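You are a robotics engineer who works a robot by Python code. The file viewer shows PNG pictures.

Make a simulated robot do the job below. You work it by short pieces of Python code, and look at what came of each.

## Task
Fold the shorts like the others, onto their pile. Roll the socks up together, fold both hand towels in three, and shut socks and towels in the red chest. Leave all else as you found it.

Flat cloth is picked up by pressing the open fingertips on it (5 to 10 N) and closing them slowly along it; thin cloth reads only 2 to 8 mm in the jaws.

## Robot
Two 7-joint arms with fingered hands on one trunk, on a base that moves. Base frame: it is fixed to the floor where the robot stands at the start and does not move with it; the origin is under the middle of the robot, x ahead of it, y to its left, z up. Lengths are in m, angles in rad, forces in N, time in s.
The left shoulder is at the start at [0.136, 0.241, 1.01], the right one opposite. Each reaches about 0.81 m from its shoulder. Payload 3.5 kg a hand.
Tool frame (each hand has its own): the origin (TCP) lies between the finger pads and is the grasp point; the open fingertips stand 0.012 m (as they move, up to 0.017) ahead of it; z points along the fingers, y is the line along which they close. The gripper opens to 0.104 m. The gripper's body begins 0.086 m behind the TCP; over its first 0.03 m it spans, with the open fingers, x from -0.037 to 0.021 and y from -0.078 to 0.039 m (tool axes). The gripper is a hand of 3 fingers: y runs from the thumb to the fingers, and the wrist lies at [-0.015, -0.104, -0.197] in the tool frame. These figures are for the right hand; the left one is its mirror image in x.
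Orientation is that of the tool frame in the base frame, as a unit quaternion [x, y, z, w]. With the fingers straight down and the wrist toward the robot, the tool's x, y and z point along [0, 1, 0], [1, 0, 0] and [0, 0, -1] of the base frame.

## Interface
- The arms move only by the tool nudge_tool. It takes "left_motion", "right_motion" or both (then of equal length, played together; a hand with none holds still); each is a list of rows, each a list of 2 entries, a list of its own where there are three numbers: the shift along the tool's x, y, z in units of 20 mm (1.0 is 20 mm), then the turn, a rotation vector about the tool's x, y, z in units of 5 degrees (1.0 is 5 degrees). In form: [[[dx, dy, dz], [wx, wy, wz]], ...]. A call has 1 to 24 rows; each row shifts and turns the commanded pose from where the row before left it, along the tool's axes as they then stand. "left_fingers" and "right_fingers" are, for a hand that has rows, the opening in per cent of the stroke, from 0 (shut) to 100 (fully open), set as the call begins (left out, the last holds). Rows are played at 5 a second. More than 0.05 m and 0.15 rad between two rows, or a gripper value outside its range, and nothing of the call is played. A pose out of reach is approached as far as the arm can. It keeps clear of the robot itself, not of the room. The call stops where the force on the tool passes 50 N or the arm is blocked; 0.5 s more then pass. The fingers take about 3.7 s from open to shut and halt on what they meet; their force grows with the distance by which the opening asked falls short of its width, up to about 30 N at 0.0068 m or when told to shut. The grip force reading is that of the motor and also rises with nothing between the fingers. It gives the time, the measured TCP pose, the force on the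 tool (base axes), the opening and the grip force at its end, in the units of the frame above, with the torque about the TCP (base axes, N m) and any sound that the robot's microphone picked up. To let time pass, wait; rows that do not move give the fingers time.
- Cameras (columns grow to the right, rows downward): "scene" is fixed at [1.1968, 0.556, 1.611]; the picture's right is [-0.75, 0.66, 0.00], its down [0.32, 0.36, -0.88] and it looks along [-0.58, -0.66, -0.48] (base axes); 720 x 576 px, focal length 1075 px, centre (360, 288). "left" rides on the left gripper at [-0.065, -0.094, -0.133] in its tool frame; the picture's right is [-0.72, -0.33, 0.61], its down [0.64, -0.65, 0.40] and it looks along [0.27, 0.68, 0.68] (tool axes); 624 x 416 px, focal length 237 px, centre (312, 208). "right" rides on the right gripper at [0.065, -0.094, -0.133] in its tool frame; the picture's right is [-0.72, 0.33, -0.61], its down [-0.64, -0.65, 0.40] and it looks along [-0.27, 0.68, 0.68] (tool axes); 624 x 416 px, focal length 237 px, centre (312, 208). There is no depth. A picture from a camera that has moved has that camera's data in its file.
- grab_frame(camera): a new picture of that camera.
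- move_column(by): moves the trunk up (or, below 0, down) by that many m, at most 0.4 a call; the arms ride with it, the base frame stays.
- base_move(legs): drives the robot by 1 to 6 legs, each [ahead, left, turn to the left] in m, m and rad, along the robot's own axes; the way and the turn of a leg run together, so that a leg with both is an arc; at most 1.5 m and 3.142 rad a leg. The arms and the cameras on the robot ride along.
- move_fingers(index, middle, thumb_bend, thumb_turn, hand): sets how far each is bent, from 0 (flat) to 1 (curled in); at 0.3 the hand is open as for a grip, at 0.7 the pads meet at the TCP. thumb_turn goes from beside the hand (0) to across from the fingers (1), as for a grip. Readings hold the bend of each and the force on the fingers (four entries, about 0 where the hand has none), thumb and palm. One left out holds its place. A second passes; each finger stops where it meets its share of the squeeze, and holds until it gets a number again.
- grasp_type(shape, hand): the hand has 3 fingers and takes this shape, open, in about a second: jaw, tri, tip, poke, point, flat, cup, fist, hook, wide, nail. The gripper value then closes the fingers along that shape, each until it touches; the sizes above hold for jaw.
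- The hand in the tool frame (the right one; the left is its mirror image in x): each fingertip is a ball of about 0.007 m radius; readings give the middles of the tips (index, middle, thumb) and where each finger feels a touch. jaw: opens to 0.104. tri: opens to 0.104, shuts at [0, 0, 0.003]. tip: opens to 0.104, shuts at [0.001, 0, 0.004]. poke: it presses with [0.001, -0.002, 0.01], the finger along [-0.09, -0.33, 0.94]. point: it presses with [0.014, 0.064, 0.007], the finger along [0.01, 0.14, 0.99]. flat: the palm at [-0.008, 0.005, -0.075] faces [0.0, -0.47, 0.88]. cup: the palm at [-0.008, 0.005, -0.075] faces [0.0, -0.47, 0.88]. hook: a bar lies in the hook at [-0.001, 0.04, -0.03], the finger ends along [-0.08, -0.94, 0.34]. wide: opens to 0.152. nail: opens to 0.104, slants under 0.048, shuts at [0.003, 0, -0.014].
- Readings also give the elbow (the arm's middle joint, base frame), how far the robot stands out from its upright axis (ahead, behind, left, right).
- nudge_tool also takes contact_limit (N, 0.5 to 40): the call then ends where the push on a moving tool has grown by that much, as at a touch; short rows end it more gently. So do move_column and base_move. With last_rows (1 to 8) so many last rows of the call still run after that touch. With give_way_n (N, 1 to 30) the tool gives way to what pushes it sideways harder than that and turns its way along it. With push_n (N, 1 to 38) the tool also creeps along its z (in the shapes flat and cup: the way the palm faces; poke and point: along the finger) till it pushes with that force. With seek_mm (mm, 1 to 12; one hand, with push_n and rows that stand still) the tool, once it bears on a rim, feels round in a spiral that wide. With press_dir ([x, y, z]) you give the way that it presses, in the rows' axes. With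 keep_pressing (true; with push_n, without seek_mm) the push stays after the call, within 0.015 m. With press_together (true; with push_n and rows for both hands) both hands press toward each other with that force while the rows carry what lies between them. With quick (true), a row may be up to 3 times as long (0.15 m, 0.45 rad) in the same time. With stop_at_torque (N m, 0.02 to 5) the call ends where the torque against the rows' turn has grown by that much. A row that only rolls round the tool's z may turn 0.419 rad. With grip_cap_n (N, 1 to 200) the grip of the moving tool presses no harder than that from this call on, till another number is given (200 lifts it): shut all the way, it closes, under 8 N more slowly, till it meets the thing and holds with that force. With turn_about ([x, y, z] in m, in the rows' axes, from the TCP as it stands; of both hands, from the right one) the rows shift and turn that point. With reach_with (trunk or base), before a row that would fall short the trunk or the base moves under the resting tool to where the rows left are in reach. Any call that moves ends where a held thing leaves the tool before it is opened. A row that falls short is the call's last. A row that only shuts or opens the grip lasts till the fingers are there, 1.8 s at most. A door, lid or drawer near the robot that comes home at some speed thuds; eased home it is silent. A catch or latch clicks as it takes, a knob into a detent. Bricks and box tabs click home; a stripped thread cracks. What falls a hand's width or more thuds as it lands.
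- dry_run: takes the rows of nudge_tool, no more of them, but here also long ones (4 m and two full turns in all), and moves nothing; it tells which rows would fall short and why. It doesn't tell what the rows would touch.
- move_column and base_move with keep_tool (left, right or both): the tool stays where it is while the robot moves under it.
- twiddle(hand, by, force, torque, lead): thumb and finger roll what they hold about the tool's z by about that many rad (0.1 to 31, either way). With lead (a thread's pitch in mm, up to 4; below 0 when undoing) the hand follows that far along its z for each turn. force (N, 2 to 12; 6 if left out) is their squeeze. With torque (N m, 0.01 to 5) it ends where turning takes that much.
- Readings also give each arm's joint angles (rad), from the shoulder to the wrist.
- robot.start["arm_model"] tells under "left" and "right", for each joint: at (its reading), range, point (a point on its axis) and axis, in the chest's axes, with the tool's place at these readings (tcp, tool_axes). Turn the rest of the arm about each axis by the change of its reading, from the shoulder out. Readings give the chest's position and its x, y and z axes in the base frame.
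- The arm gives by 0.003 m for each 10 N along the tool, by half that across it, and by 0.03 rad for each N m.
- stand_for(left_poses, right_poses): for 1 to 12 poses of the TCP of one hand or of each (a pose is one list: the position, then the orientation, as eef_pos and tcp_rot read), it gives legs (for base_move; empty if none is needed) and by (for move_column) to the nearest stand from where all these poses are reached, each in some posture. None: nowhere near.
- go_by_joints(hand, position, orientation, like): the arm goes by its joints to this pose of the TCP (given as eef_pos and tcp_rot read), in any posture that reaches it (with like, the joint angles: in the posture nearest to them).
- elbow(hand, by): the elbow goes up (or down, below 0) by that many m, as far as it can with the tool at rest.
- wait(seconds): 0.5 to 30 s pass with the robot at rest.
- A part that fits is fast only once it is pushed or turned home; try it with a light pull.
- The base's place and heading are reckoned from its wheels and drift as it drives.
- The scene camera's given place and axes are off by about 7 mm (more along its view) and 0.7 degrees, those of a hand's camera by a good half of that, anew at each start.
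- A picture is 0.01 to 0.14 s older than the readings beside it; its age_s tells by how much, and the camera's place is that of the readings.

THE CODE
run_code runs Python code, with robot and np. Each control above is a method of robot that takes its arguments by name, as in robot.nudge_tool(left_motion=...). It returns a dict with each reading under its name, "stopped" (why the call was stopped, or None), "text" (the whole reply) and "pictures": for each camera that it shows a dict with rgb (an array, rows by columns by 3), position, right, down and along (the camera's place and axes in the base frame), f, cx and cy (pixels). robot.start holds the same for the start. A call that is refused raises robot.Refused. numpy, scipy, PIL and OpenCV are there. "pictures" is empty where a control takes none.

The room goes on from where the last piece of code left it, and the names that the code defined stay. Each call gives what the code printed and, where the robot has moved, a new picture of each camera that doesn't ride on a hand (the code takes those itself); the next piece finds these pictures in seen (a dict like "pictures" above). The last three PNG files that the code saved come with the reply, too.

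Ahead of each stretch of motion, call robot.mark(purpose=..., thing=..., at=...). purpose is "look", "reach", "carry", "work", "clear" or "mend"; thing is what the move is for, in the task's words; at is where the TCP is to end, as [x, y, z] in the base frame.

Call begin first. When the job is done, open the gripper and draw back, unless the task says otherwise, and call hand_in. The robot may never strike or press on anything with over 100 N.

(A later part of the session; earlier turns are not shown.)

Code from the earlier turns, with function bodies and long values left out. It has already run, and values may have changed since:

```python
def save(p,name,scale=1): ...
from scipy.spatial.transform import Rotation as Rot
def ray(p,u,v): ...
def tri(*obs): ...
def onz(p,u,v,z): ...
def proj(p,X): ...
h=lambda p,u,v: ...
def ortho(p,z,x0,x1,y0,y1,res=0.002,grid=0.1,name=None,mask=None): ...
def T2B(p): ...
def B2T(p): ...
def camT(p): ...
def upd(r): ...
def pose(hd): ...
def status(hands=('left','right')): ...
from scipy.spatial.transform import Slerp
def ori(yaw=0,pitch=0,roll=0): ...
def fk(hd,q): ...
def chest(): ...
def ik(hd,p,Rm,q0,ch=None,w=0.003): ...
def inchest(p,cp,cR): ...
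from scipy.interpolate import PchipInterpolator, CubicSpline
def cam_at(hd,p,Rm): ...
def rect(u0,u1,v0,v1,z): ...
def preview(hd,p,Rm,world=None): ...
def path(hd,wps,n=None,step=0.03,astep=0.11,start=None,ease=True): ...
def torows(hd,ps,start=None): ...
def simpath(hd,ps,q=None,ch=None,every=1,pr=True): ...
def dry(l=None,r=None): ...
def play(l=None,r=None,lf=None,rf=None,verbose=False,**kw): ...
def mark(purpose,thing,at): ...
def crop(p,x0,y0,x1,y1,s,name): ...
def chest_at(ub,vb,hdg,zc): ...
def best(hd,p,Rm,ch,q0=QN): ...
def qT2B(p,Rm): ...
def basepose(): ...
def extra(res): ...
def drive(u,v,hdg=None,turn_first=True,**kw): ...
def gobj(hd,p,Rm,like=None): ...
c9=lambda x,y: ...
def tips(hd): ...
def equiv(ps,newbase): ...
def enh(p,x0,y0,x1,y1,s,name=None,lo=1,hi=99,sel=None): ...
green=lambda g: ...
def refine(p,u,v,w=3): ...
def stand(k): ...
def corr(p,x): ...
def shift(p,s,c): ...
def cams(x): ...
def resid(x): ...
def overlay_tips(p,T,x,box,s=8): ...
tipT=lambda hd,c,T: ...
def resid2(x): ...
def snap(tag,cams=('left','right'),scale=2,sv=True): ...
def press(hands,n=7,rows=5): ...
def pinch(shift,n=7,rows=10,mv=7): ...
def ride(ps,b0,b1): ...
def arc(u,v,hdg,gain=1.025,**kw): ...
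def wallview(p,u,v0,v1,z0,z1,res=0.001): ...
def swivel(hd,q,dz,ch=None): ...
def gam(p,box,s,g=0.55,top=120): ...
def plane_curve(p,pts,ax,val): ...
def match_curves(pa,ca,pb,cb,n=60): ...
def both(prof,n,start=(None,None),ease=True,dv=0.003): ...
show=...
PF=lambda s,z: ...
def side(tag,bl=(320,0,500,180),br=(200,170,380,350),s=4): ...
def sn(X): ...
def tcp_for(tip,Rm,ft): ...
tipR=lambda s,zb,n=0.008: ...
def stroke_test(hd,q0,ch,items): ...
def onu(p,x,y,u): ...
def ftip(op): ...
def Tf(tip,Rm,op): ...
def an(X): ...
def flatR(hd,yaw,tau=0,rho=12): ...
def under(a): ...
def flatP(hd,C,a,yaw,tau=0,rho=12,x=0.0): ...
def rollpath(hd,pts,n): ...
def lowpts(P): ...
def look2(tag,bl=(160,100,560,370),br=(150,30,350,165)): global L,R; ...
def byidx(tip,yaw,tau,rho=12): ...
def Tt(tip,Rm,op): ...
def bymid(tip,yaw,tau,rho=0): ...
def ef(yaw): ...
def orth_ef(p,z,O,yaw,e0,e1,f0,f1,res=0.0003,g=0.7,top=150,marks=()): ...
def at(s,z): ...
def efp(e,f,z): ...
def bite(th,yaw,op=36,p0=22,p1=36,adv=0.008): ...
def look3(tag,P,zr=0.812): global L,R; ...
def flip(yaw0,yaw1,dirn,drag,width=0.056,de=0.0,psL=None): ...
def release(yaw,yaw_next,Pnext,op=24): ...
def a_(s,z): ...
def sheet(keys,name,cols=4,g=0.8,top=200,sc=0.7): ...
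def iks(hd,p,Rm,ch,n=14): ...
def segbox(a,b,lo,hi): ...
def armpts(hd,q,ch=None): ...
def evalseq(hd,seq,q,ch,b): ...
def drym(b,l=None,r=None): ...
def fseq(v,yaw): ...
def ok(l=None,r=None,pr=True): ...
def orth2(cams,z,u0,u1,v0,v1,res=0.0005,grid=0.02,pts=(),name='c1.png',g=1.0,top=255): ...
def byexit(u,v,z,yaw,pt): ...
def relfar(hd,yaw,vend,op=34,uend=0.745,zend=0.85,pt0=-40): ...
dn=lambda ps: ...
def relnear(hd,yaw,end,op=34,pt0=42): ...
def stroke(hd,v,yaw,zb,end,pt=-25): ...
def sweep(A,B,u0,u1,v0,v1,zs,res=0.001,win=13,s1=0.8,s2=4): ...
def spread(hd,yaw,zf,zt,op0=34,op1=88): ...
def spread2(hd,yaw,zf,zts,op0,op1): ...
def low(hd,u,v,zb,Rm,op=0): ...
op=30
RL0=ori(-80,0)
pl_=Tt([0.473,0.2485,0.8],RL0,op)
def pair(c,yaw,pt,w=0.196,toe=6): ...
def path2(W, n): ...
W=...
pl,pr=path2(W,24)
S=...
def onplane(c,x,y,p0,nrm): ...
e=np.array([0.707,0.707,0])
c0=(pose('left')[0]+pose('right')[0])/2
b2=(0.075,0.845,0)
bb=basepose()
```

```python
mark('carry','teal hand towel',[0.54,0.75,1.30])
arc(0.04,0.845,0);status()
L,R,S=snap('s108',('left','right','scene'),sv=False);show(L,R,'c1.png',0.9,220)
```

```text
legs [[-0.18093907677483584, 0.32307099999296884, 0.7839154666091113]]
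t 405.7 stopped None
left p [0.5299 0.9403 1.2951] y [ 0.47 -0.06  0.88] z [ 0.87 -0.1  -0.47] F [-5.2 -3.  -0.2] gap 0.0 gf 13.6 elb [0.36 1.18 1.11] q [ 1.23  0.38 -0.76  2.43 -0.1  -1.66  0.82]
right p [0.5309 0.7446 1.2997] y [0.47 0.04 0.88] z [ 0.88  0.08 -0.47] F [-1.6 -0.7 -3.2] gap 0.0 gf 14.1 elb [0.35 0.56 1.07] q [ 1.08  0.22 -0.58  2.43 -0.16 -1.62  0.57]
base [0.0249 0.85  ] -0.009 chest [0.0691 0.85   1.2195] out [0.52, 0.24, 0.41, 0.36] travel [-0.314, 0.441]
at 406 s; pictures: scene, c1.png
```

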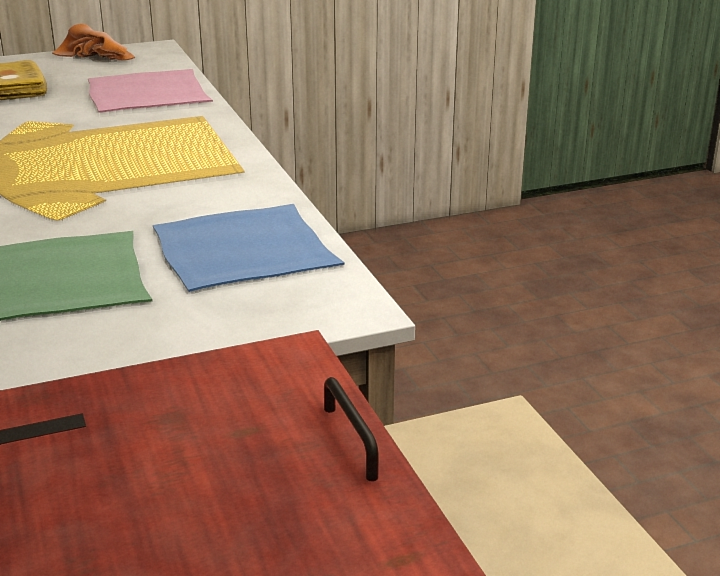

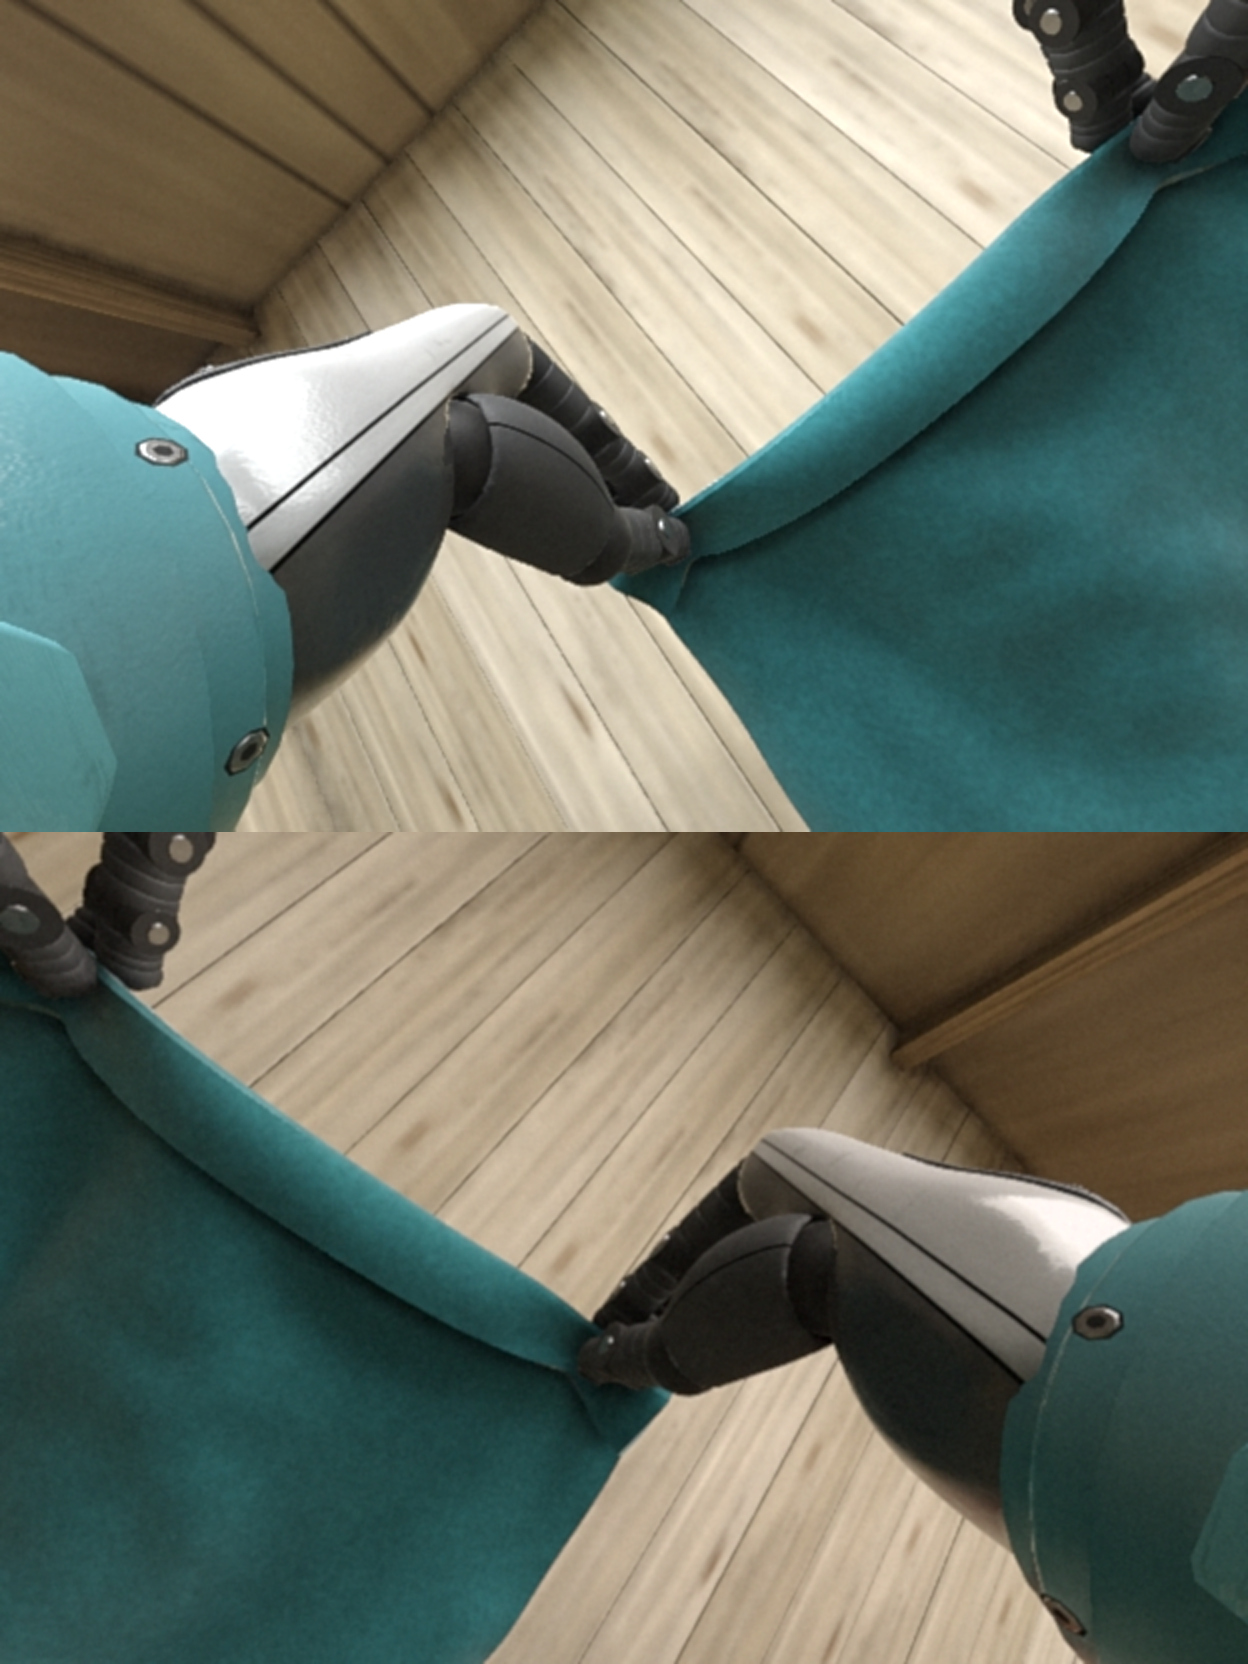

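```python
vc=0.845
W1=[pair([0.835,vc,1.262],0,55,0.196,6)]
pl1,pr1=path2(W1,15)
def path2s(W,n,start):
    global pose
    old=pose;pose=lambda hd:start[0 if hd=='left' else 1]
    try: return path2(W,n)
    finally: pose=old
W2=[pair([0.76,vc,1.218],0,50,0.196,6),pair([0.68,vc,1.17],0,42,0.197,6),pair([0.56,vc,1.06],0,24,0.198,6),pair([0.47,vc,0.97],0,4,0.198,6)]
pl2,pr2=path2s(W2,24,W1[0])
if ok(pl1[::3]+pl2[::2],pr1[::3]+pr2[::2]):
    mark('carry','teal hand towel',pr2[-1][0]);play(pl1,pr1);play(pl2,pr2);status()
    L,R=snap('s109',sv=False);show(L,R,'c1.png',0.9,220)
    orth2((L,R),0.804,0.40,0.90,0.60,1.12,res=0.0008,grid=0.05,name='c2.png',g=0.8,top=200)
```

```text
every row is in reach
>> left joints allow a turn about the tool's z of: [0.349, -0.873] | right joints allow a turn about the tool's z of: [0.873, -0.349]
>> left joints allow a turn about the tool's z of: [4.189, -0.175] | right joints allow a turn about the tool's z of: [0.175, -4.189]
t 417.8 stopped None
left p [0.4691 0.943  0.9711] y [ 0.99 -0.11  0.06] z [ 0.06 -0.01 -1.  ] F [-0.9 -1.5 -0.9] gap 0.0 gf 14.2 elb [0.29 1.2  1.01] q [ 0.82  0.44 -0.87  2.28  0.33 -1.86  0.96]
right p [0.4711 0.7452 0.9685] y [0.99 0.11 0.08] z [ 0.08  0.01 -1.  ] F [-0.   1.3  0. ] gap 0.0 gf 14.4 elb [0.27 0.51 0.99] q [ 0.72  0.4  -0.77  2.28  0.26 -1.85  0.83]
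base [0.0247 0.8503] -0.009 chest [0.0692 0.85   1.2192] out [0.49, 0.24, 0.42, 0.41] travel [-0.314, 0.441]
at 418 s; pictures: scene, c1.png, c2.png
```

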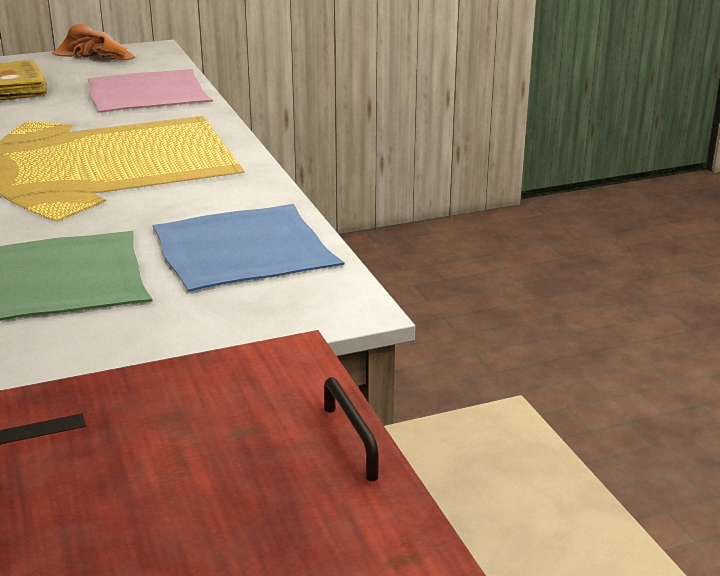

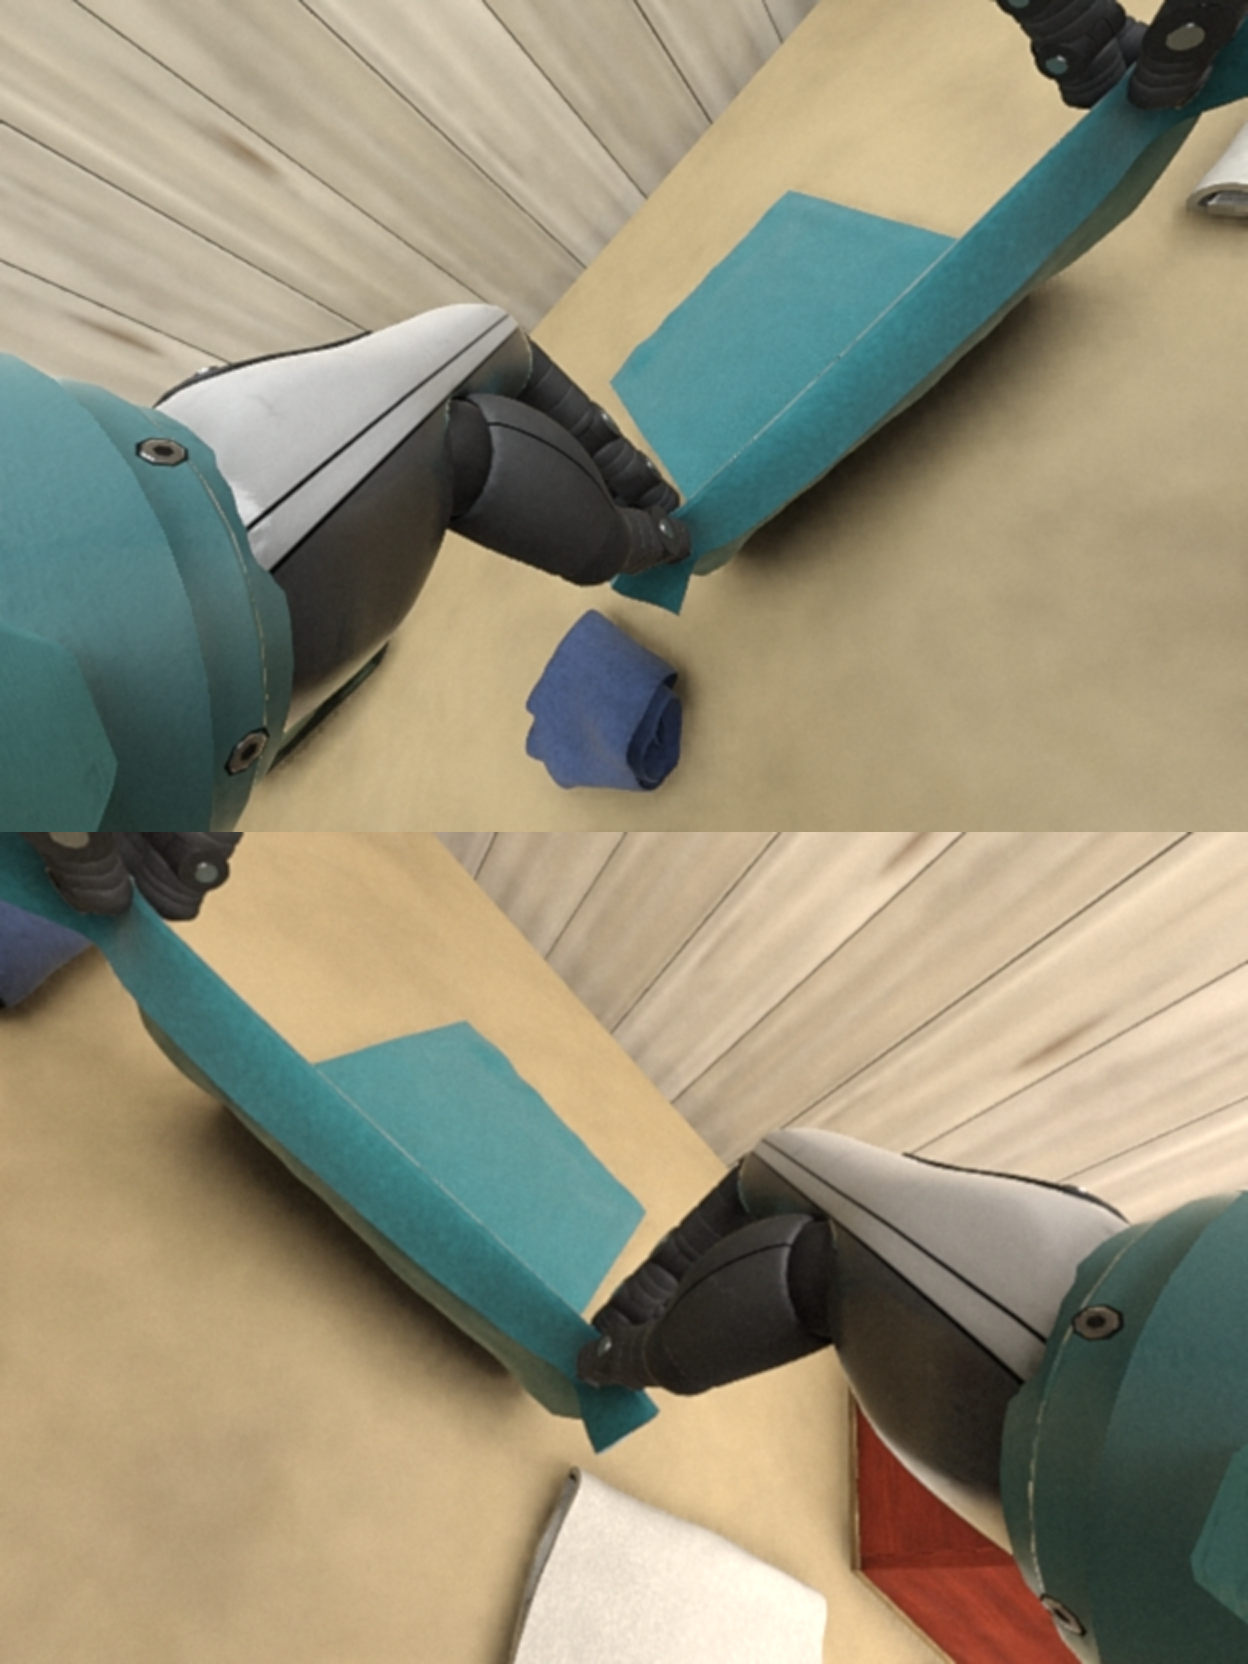

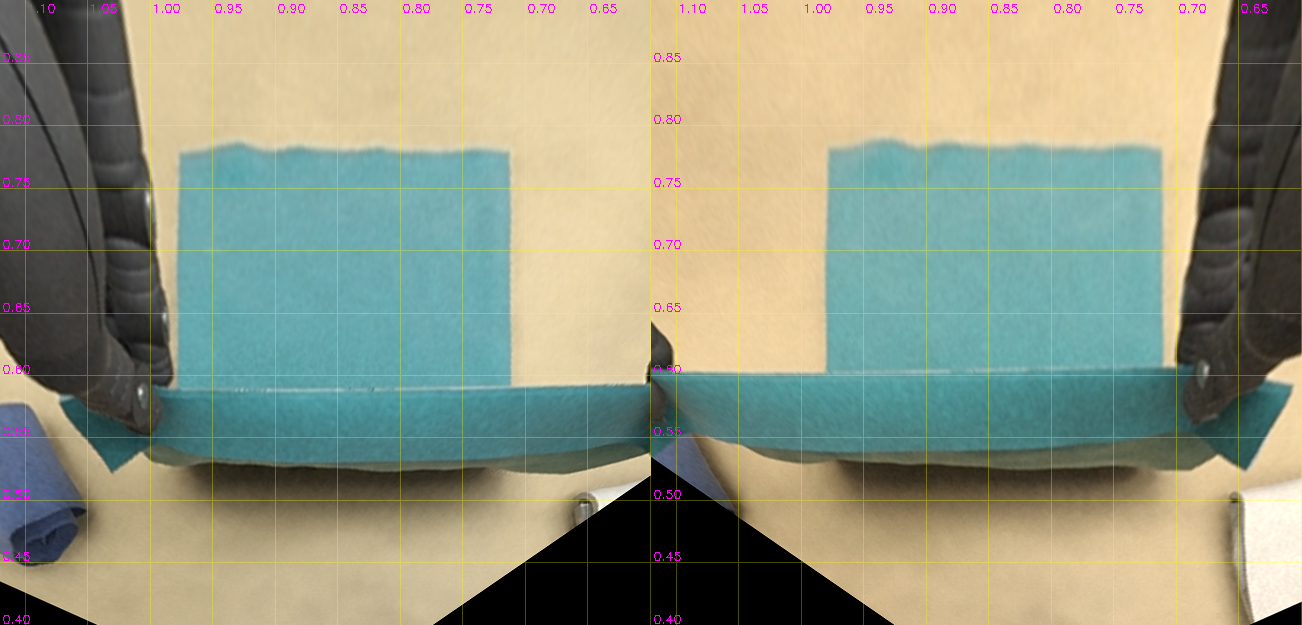

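```python
W=[pair([0.425,vc,0.95],0,-4,0.198,6),pair([0.385,vc,0.92],0,-10,0.198,6)]
pl,pr=path2(W,7)
if ok(pl,pr):
    mark('work','teal hand towel',pr[-1][0]);play(pl,pr);status()
    L,R=snap('s110',sv=False);show(L,R,'c1.png',0.9,220)
    orth2((L,R),0.804,0.36,0.82,0.62,1.08,res=0.0007,grid=0.05,name='c2.png',g=0.8,top=200)
```

```text
every row is in reach
>> left joints allow a turn about the tool's z of: [4.363, 0.0] | right joints allow a turn about the tool's z of: [0.0, -4.363]
t 419.9 stopped None
left p [0.385  0.943  0.9203] y [ 0.98 -0.1  -0.17] z [-0.17  0.02 -0.99] F [ 0.7  0.4 -0.3] gap 0.0 gf 13.6 elb [0.25 1.2  0.99] q [ 0.67  0.44 -0.91  2.37  0.39 -2.    1.04]
right p [0.3839 0.7464 0.9211] y [ 0.98  0.1  -0.18] z [-0.17 -0.01 -0.98] F [0.3 1.  0.3] gap 0.0 gf 13.9 elb [0.24 0.51 0.98] q [ 0.61  0.42 -0.84  2.38  0.37 -2.01  0.96]
base [0.0247 0.8503] -0.009 chest [0.0688 0.8498 1.22  ] out [0.42, 0.24, 0.42, 0.42] travel [-0.314, 0.441]
at 420 s; pictures: scene, c1.png, c2.png
```

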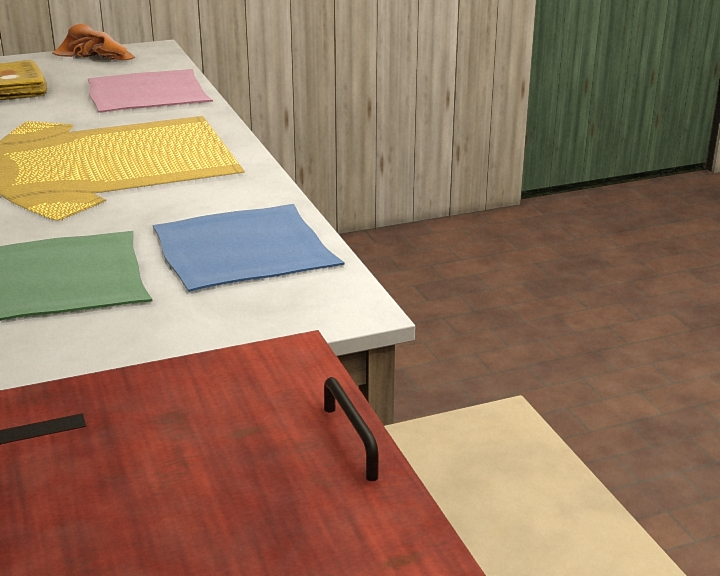

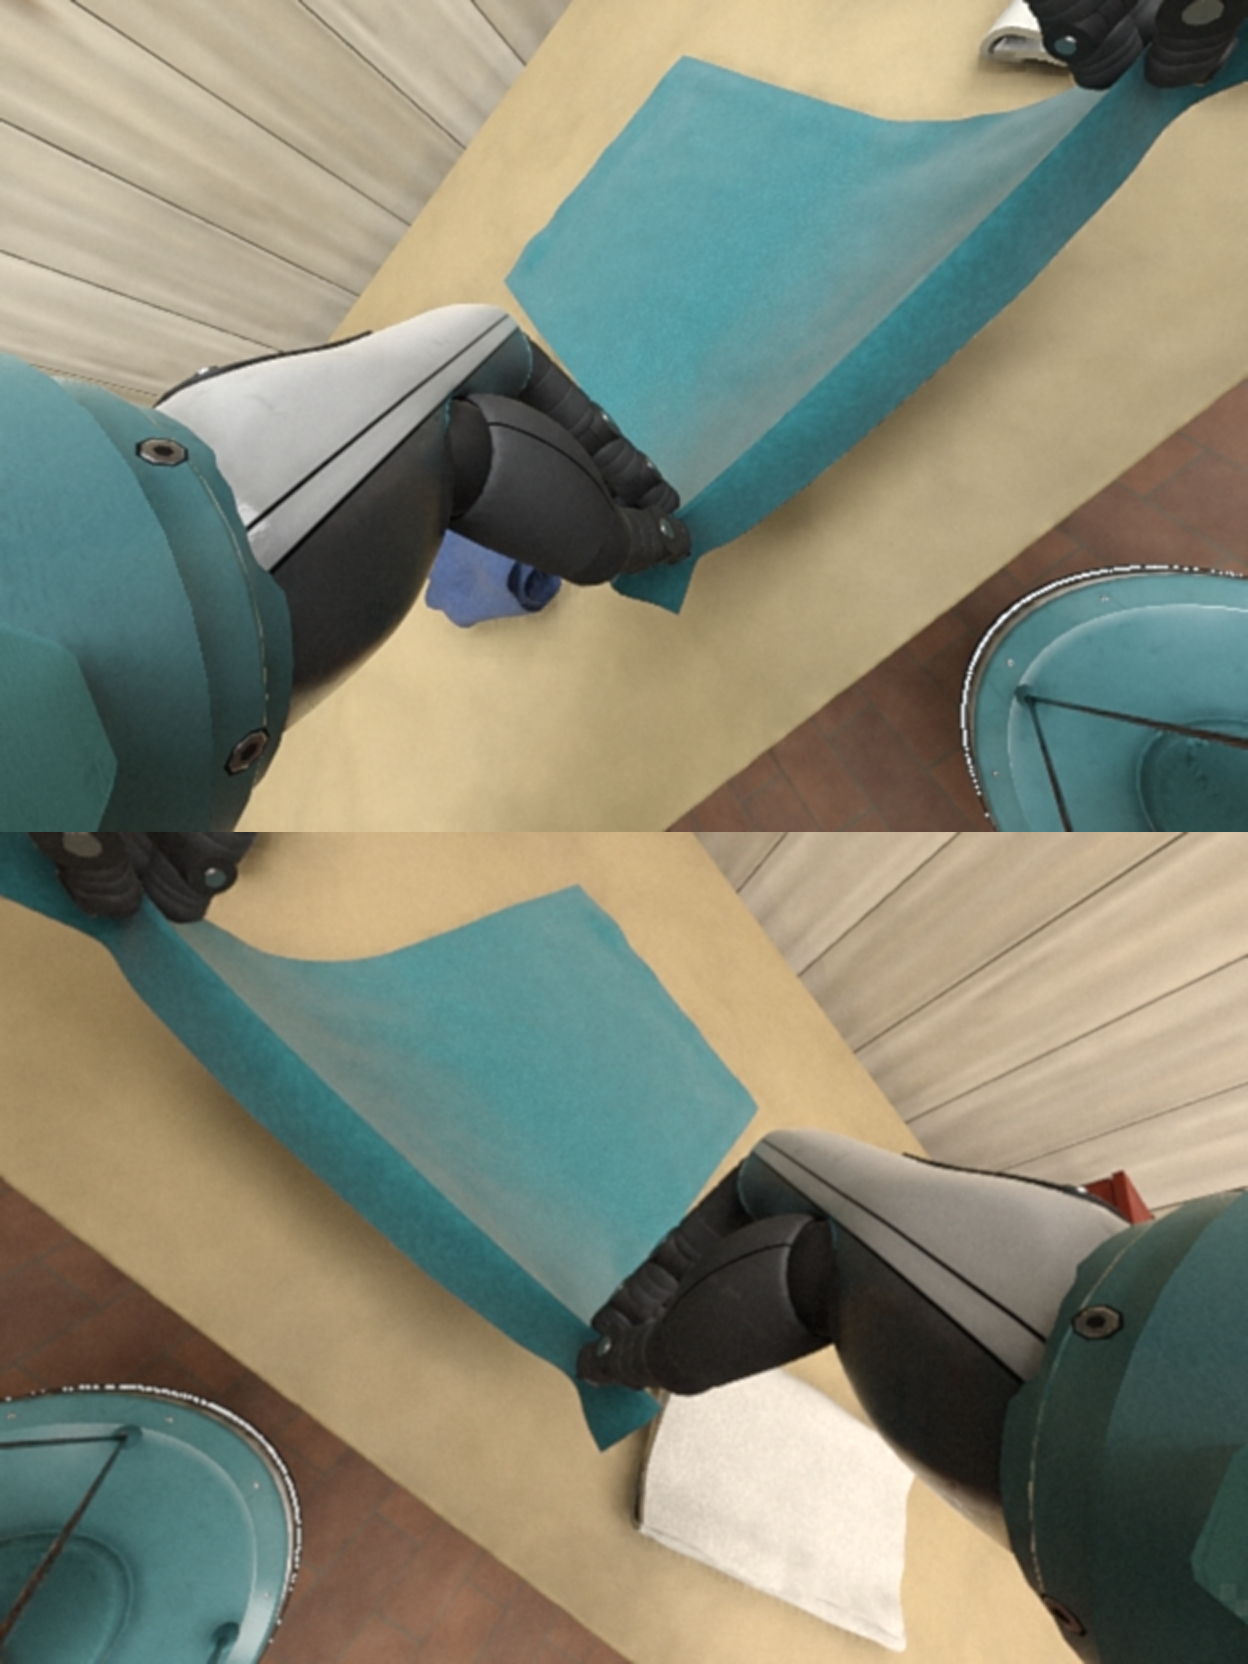

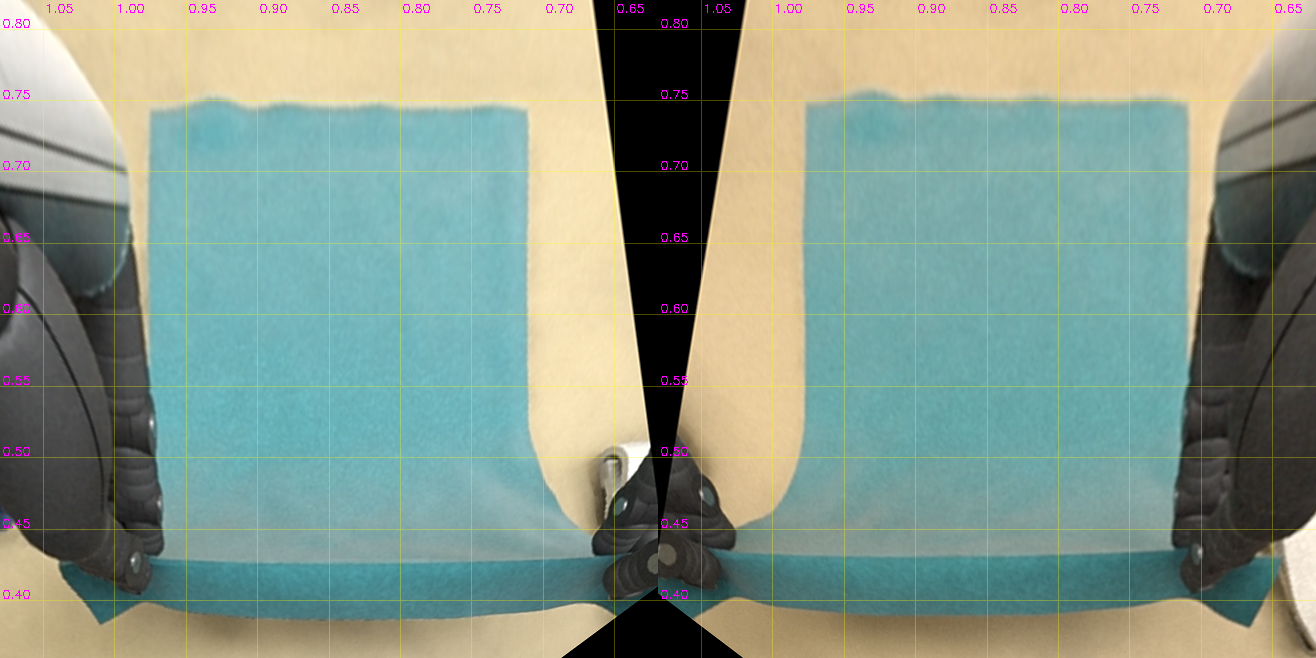

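```python
def pairx(u,z,pt,w=0.198,toe=6,vc=0.844):
    Rm=ori(0,pt);return pair(np.array([u,vc,z])-Rm@np.array([0,0,0.009]),0,pt,w,toe)
W=[pairx(0.41,0.892,-14),pairx(0.455,0.875,-23),pairx(0.515,0.853,-35),pairx(0.544,0.8165,-40)]
pl,pr=path2(W,13)
if ok(pl,pr):
    mark('work','teal hand towel',pr[-1][0]);play(pl,pr);status()
    L,R=snap('s111',sv=False)
    orth2((L,R),0.808,0.38,0.80,0.66,1.04,res=0.0006,pts=list(tips('left'))+list(tips('right')),name='c2.png',g=0.8,top=200)
```

```text
every row is in reach
>> left joints allow a turn about the tool's z of: [0.698, -0.698] | right joints allow a turn about the tool's z of: [0.698, -0.698]
t 423.4 stopped None
left p [0.5496 0.9429 0.823 ] y [ 0.76 -0.08 -0.64] z [-0.64  0.06 -0.77] F [ 2.6  1.9 -0.5] gap 0.0 gf 14.0 elb [0.35 1.09 1.06] q [ 1.1   0.07 -0.9   0.83  0.77 -1.6   0.47]
right p [0.5505 0.745  0.8227] y [ 0.76  0.08 -0.64] z [-0.64 -0.07 -0.77] F [-0.1  1.2  0.6] gap 0.0 gf 14.1 elb [0.35 0.61 1.07] q [ 1.11  0.07 -0.9   0.82  0.77 -1.6   0.44]
base [0.0247 0.8503] -0.009 chest [0.069  0.85   1.2197] out [0.62, 0.24, 0.32, 0.32] travel [-0.314, 0.441]
at 423 s; pictures: scene, c2.png
```

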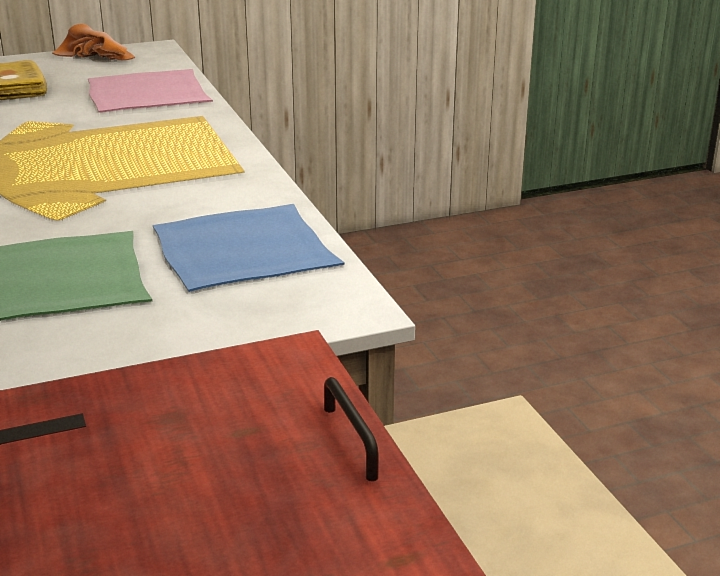

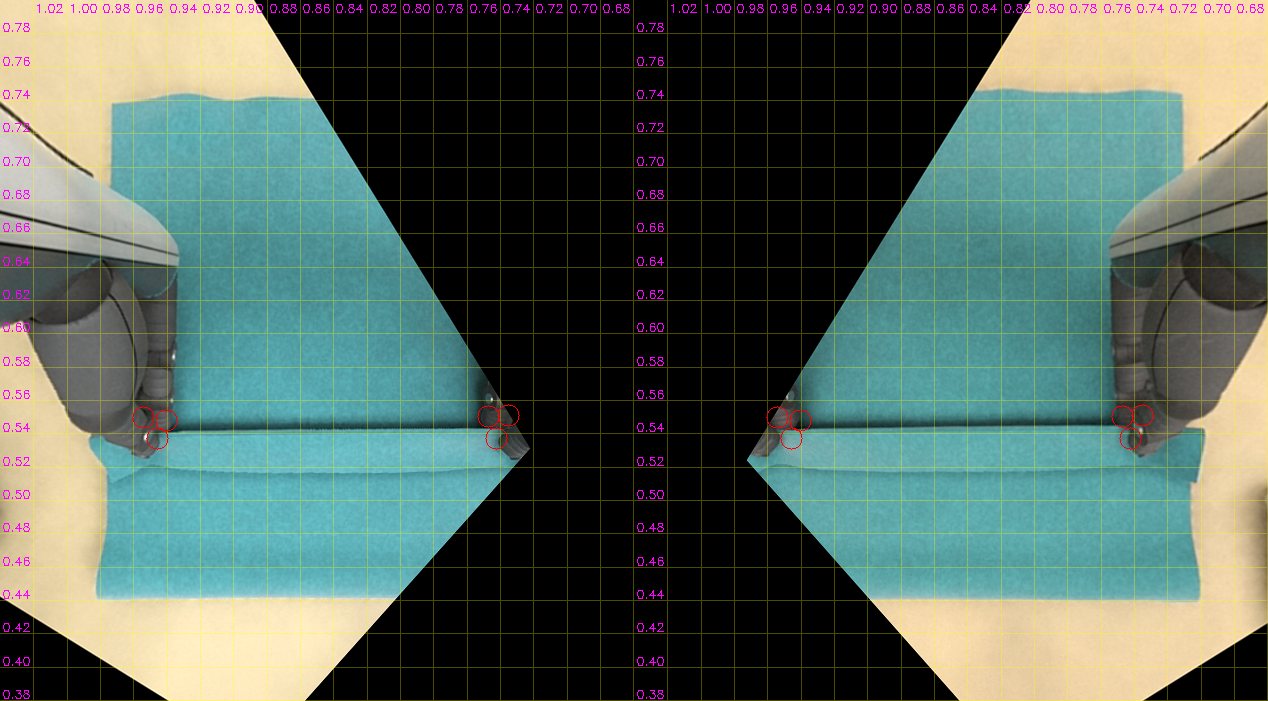

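```python
pl=relfar('left',-6,0.943,uend=0.69);pr=relfar('right',6,0.745,uend=0.69)
if ok(pl,pr):
    mark('reach','teal hand towel',[0.718,0.745,0.815]);play(pl,pr,lf=34,rf=34);status()
    L,R=snap('s112',sv=False);show(L,R,'c1.png',0.9,220)
    orth2((L,R),0.804,0.50,0.80,0.66,1.04,res=0.0006,pts=list(tips('left'))+list(tips('right')),name='c2.png',g=0.8,top=200)
```

```text
every row is in reach
>> left joints allow a turn about the tool's z of: [0.698, -0.873] | right joints allow a turn about the tool's z of: [0.873, -0.698]
t 426.8 stopped None
left p [0.6899 0.9426 0.8509] y [ 0.99 -0.11 -0.01] z [-0.01  0.   -1.  ] F [-0.8 -0.1 -0.1] gap 0.0357 gf 0.2 elb [0.35 1.11 1.06] q [ 1.07  0.14 -0.9   0.97  0.44 -1.06  0.58]
right p [0.6901 0.7451 0.8497] y [ 0.99  0.1  -0.01] z [-0.01 -0.01 -1.  ] F [-0.6  0.4  0.1] gap 0.0354 gf 0.1 elb [0.34 0.59 1.06] q [ 1.08  0.15 -0.9   0.96  0.44 -1.05  0.55]
base [0.0247 0.8503] -0.009 chest [0.069  0.85   1.2197] out [0.73, 0.24, 0.34, 0.34] travel [-0.314, 0.441]
at 427 s; pictures: scene, c1.png, c2.png
```

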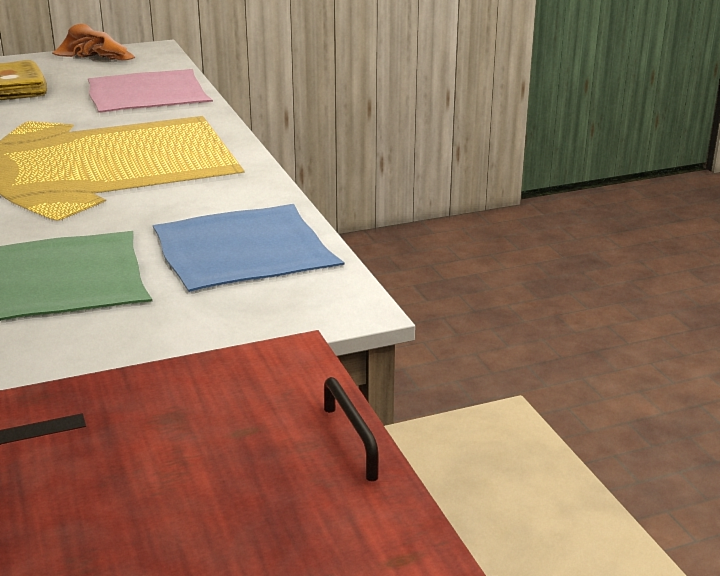

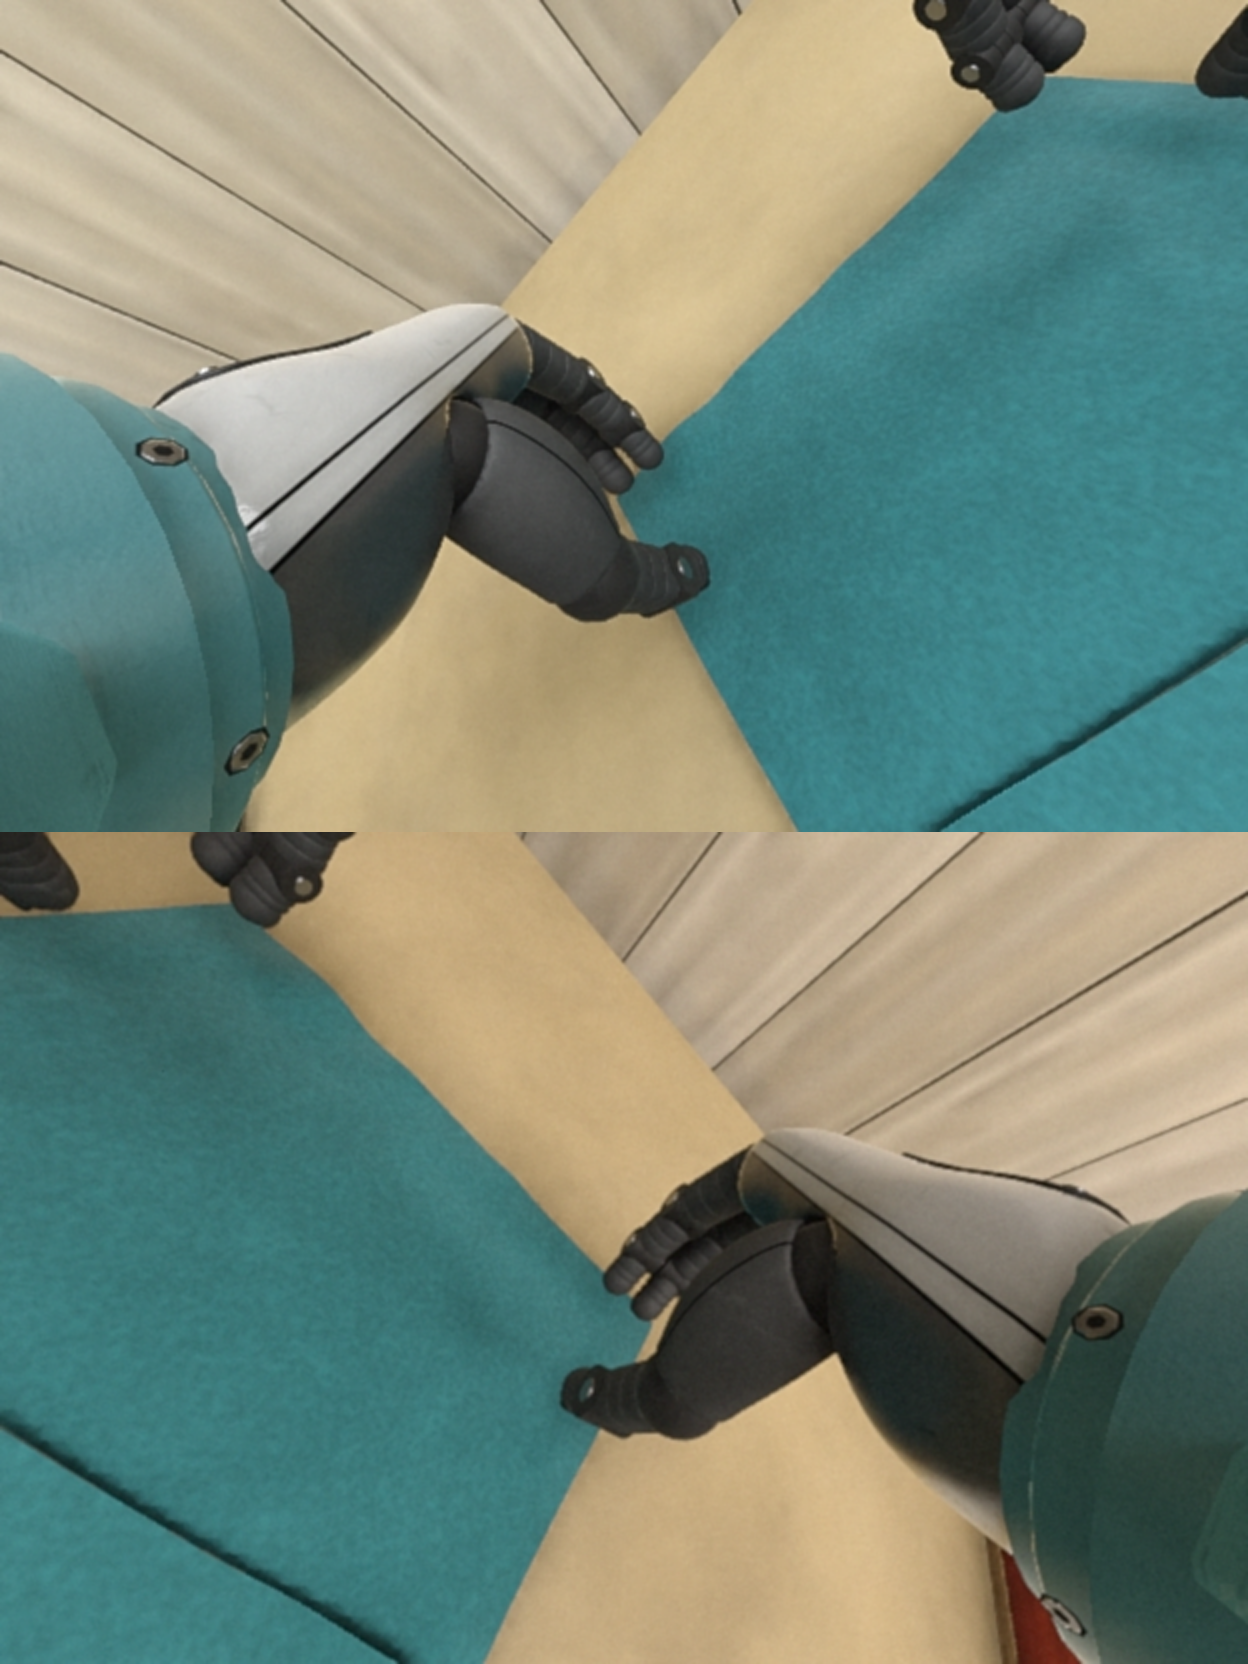

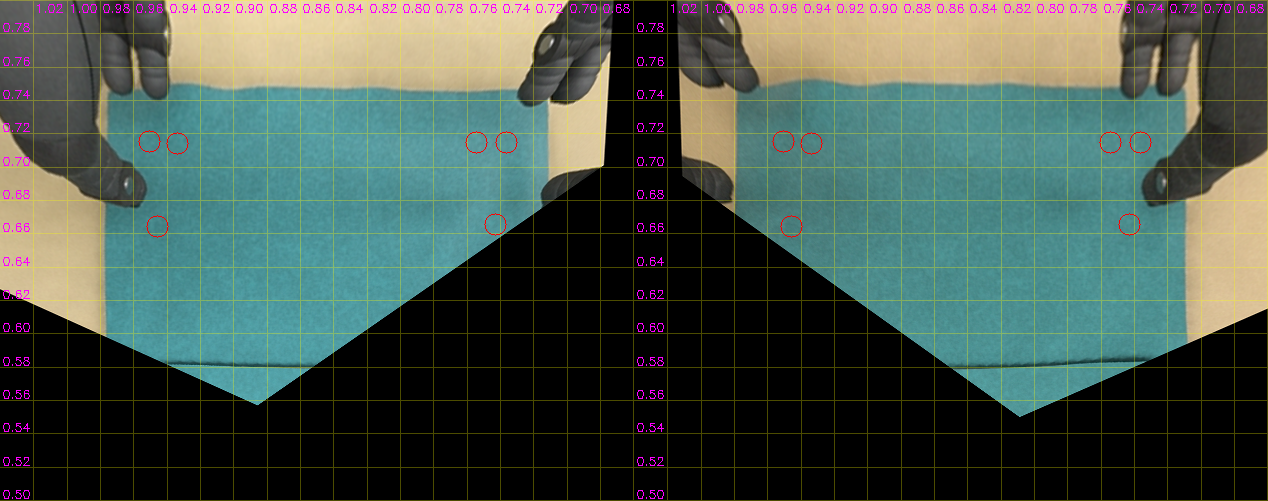

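```python
op=26;RR0=ori(4,3);RL0=ori(-4,3)
pr_=Tf([0.7425,0.745,0.8],RR0,op);pr_[2]=0.819
pl_=Tf([0.7425,0.943,0.8],RL0,op);pl_[2]=0.819
pr=path('right',[(pr_+[-0.004,0,0.014],RR0),(pr_,RR0)],n=4);pl=path('left',[(pl_+[-0.004,0,0.014],RL0),(pl_,RL0)],n=4)
if ok(dn(pl),dn(pr)):
    play(pl,pr,lf=op,rf=op);print(tips('left'),tips('right'))
    mark('work','teal hand towel',[0.708,0.744,0.814])
    press(['left','right'],6,4);status()
    pinch({'left':-0.0135,'right':-0.0135},n=6,rows=7,mv=5);status()
    L,R=snap('s113',sv=False);show(L,R,'c1.png',0.9,220)
```

```text
every row is in reach
>> left joints allow a turn about the tool's z of: [0.349, -0.349] | right joints allow a turn about the tool's z of: [0.349, -0.349]
[[0.7435 0.9351 0.8157]
 [0.7447 0.9522 0.8154]
 [0.7018 0.9448 0.8144]] [[0.744  0.7482 0.8158]
 [0.7442 0.7312 0.8169]
 [0.7013 0.7384 0.8157]]
>> left joints allow a turn about the tool's z of: [0.175, -0.349] | right joints allow a turn about the tool's z of: [0.349, -0.175]
t 429.5 stopped None
left p [0.7226 0.9427 0.8139] y [ 1.   -0.07  0.06] z [ 0.06 -0.01 -1.  ] F [-1.8  0.3  5.3] gap 0.0262 gf 0.0 elb [0.36 1.06 1.07] q [ 1.13 -0.01 -0.9   0.54  0.39 -0.75  0.54]
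right p [0.7224 0.7415 0.8139] y [1.   0.07 0.05] z [ 0.05  0.01 -1.  ] F [0.2 0.2 3.1] gap 0.0207 gf 1.9 elb [0.35 0.63 1.07] q [ 1.13  0.   -0.88  0.55  0.42 -0.75  0.5 ]
base [0.0247 0.8503] -0.009 chest [0.0682 0.8499 1.2198] out [0.75, 0.24, 0.3, 0.31] travel [-0.314, 0.441]
>> left joints allow a turn about the tool's z of: [0.349, -0.524] | right joints allow a turn about the tool's z of: [0.524, -0.349]
t 431.4 stopped None
left p [0.7104 0.9421 0.8142] y [ 1.   -0.07  0.06] z [ 0.06 -0.01 -1.  ] F [ 0.2 -1.7  6.6] gap 0.0 gf 14.1 elb [0.35 1.08 1.06] q [ 1.07  0.06 -0.9   0.73  0.35 -0.83  0.6 ]
right p [0.7106 0.7411 0.8136] y [1.   0.07 0.06] z [ 0.06  0.01 -1.  ] F [1.7 0.4 7.2] gap 0.0078 gf 14.0 elb [0.34 0.61 1.06] q [ 1.07  0.07 -0.89  0.72  0.37 -0.82  0.56]
base [0.0247 0.8503] -0.009 chest [0.0678 0.8498 1.2198] out [0.73, 0.24, 0.31, 0.32] travel [-0.314, 0.441]
at 431 s; pictures: scene, c1.png
```

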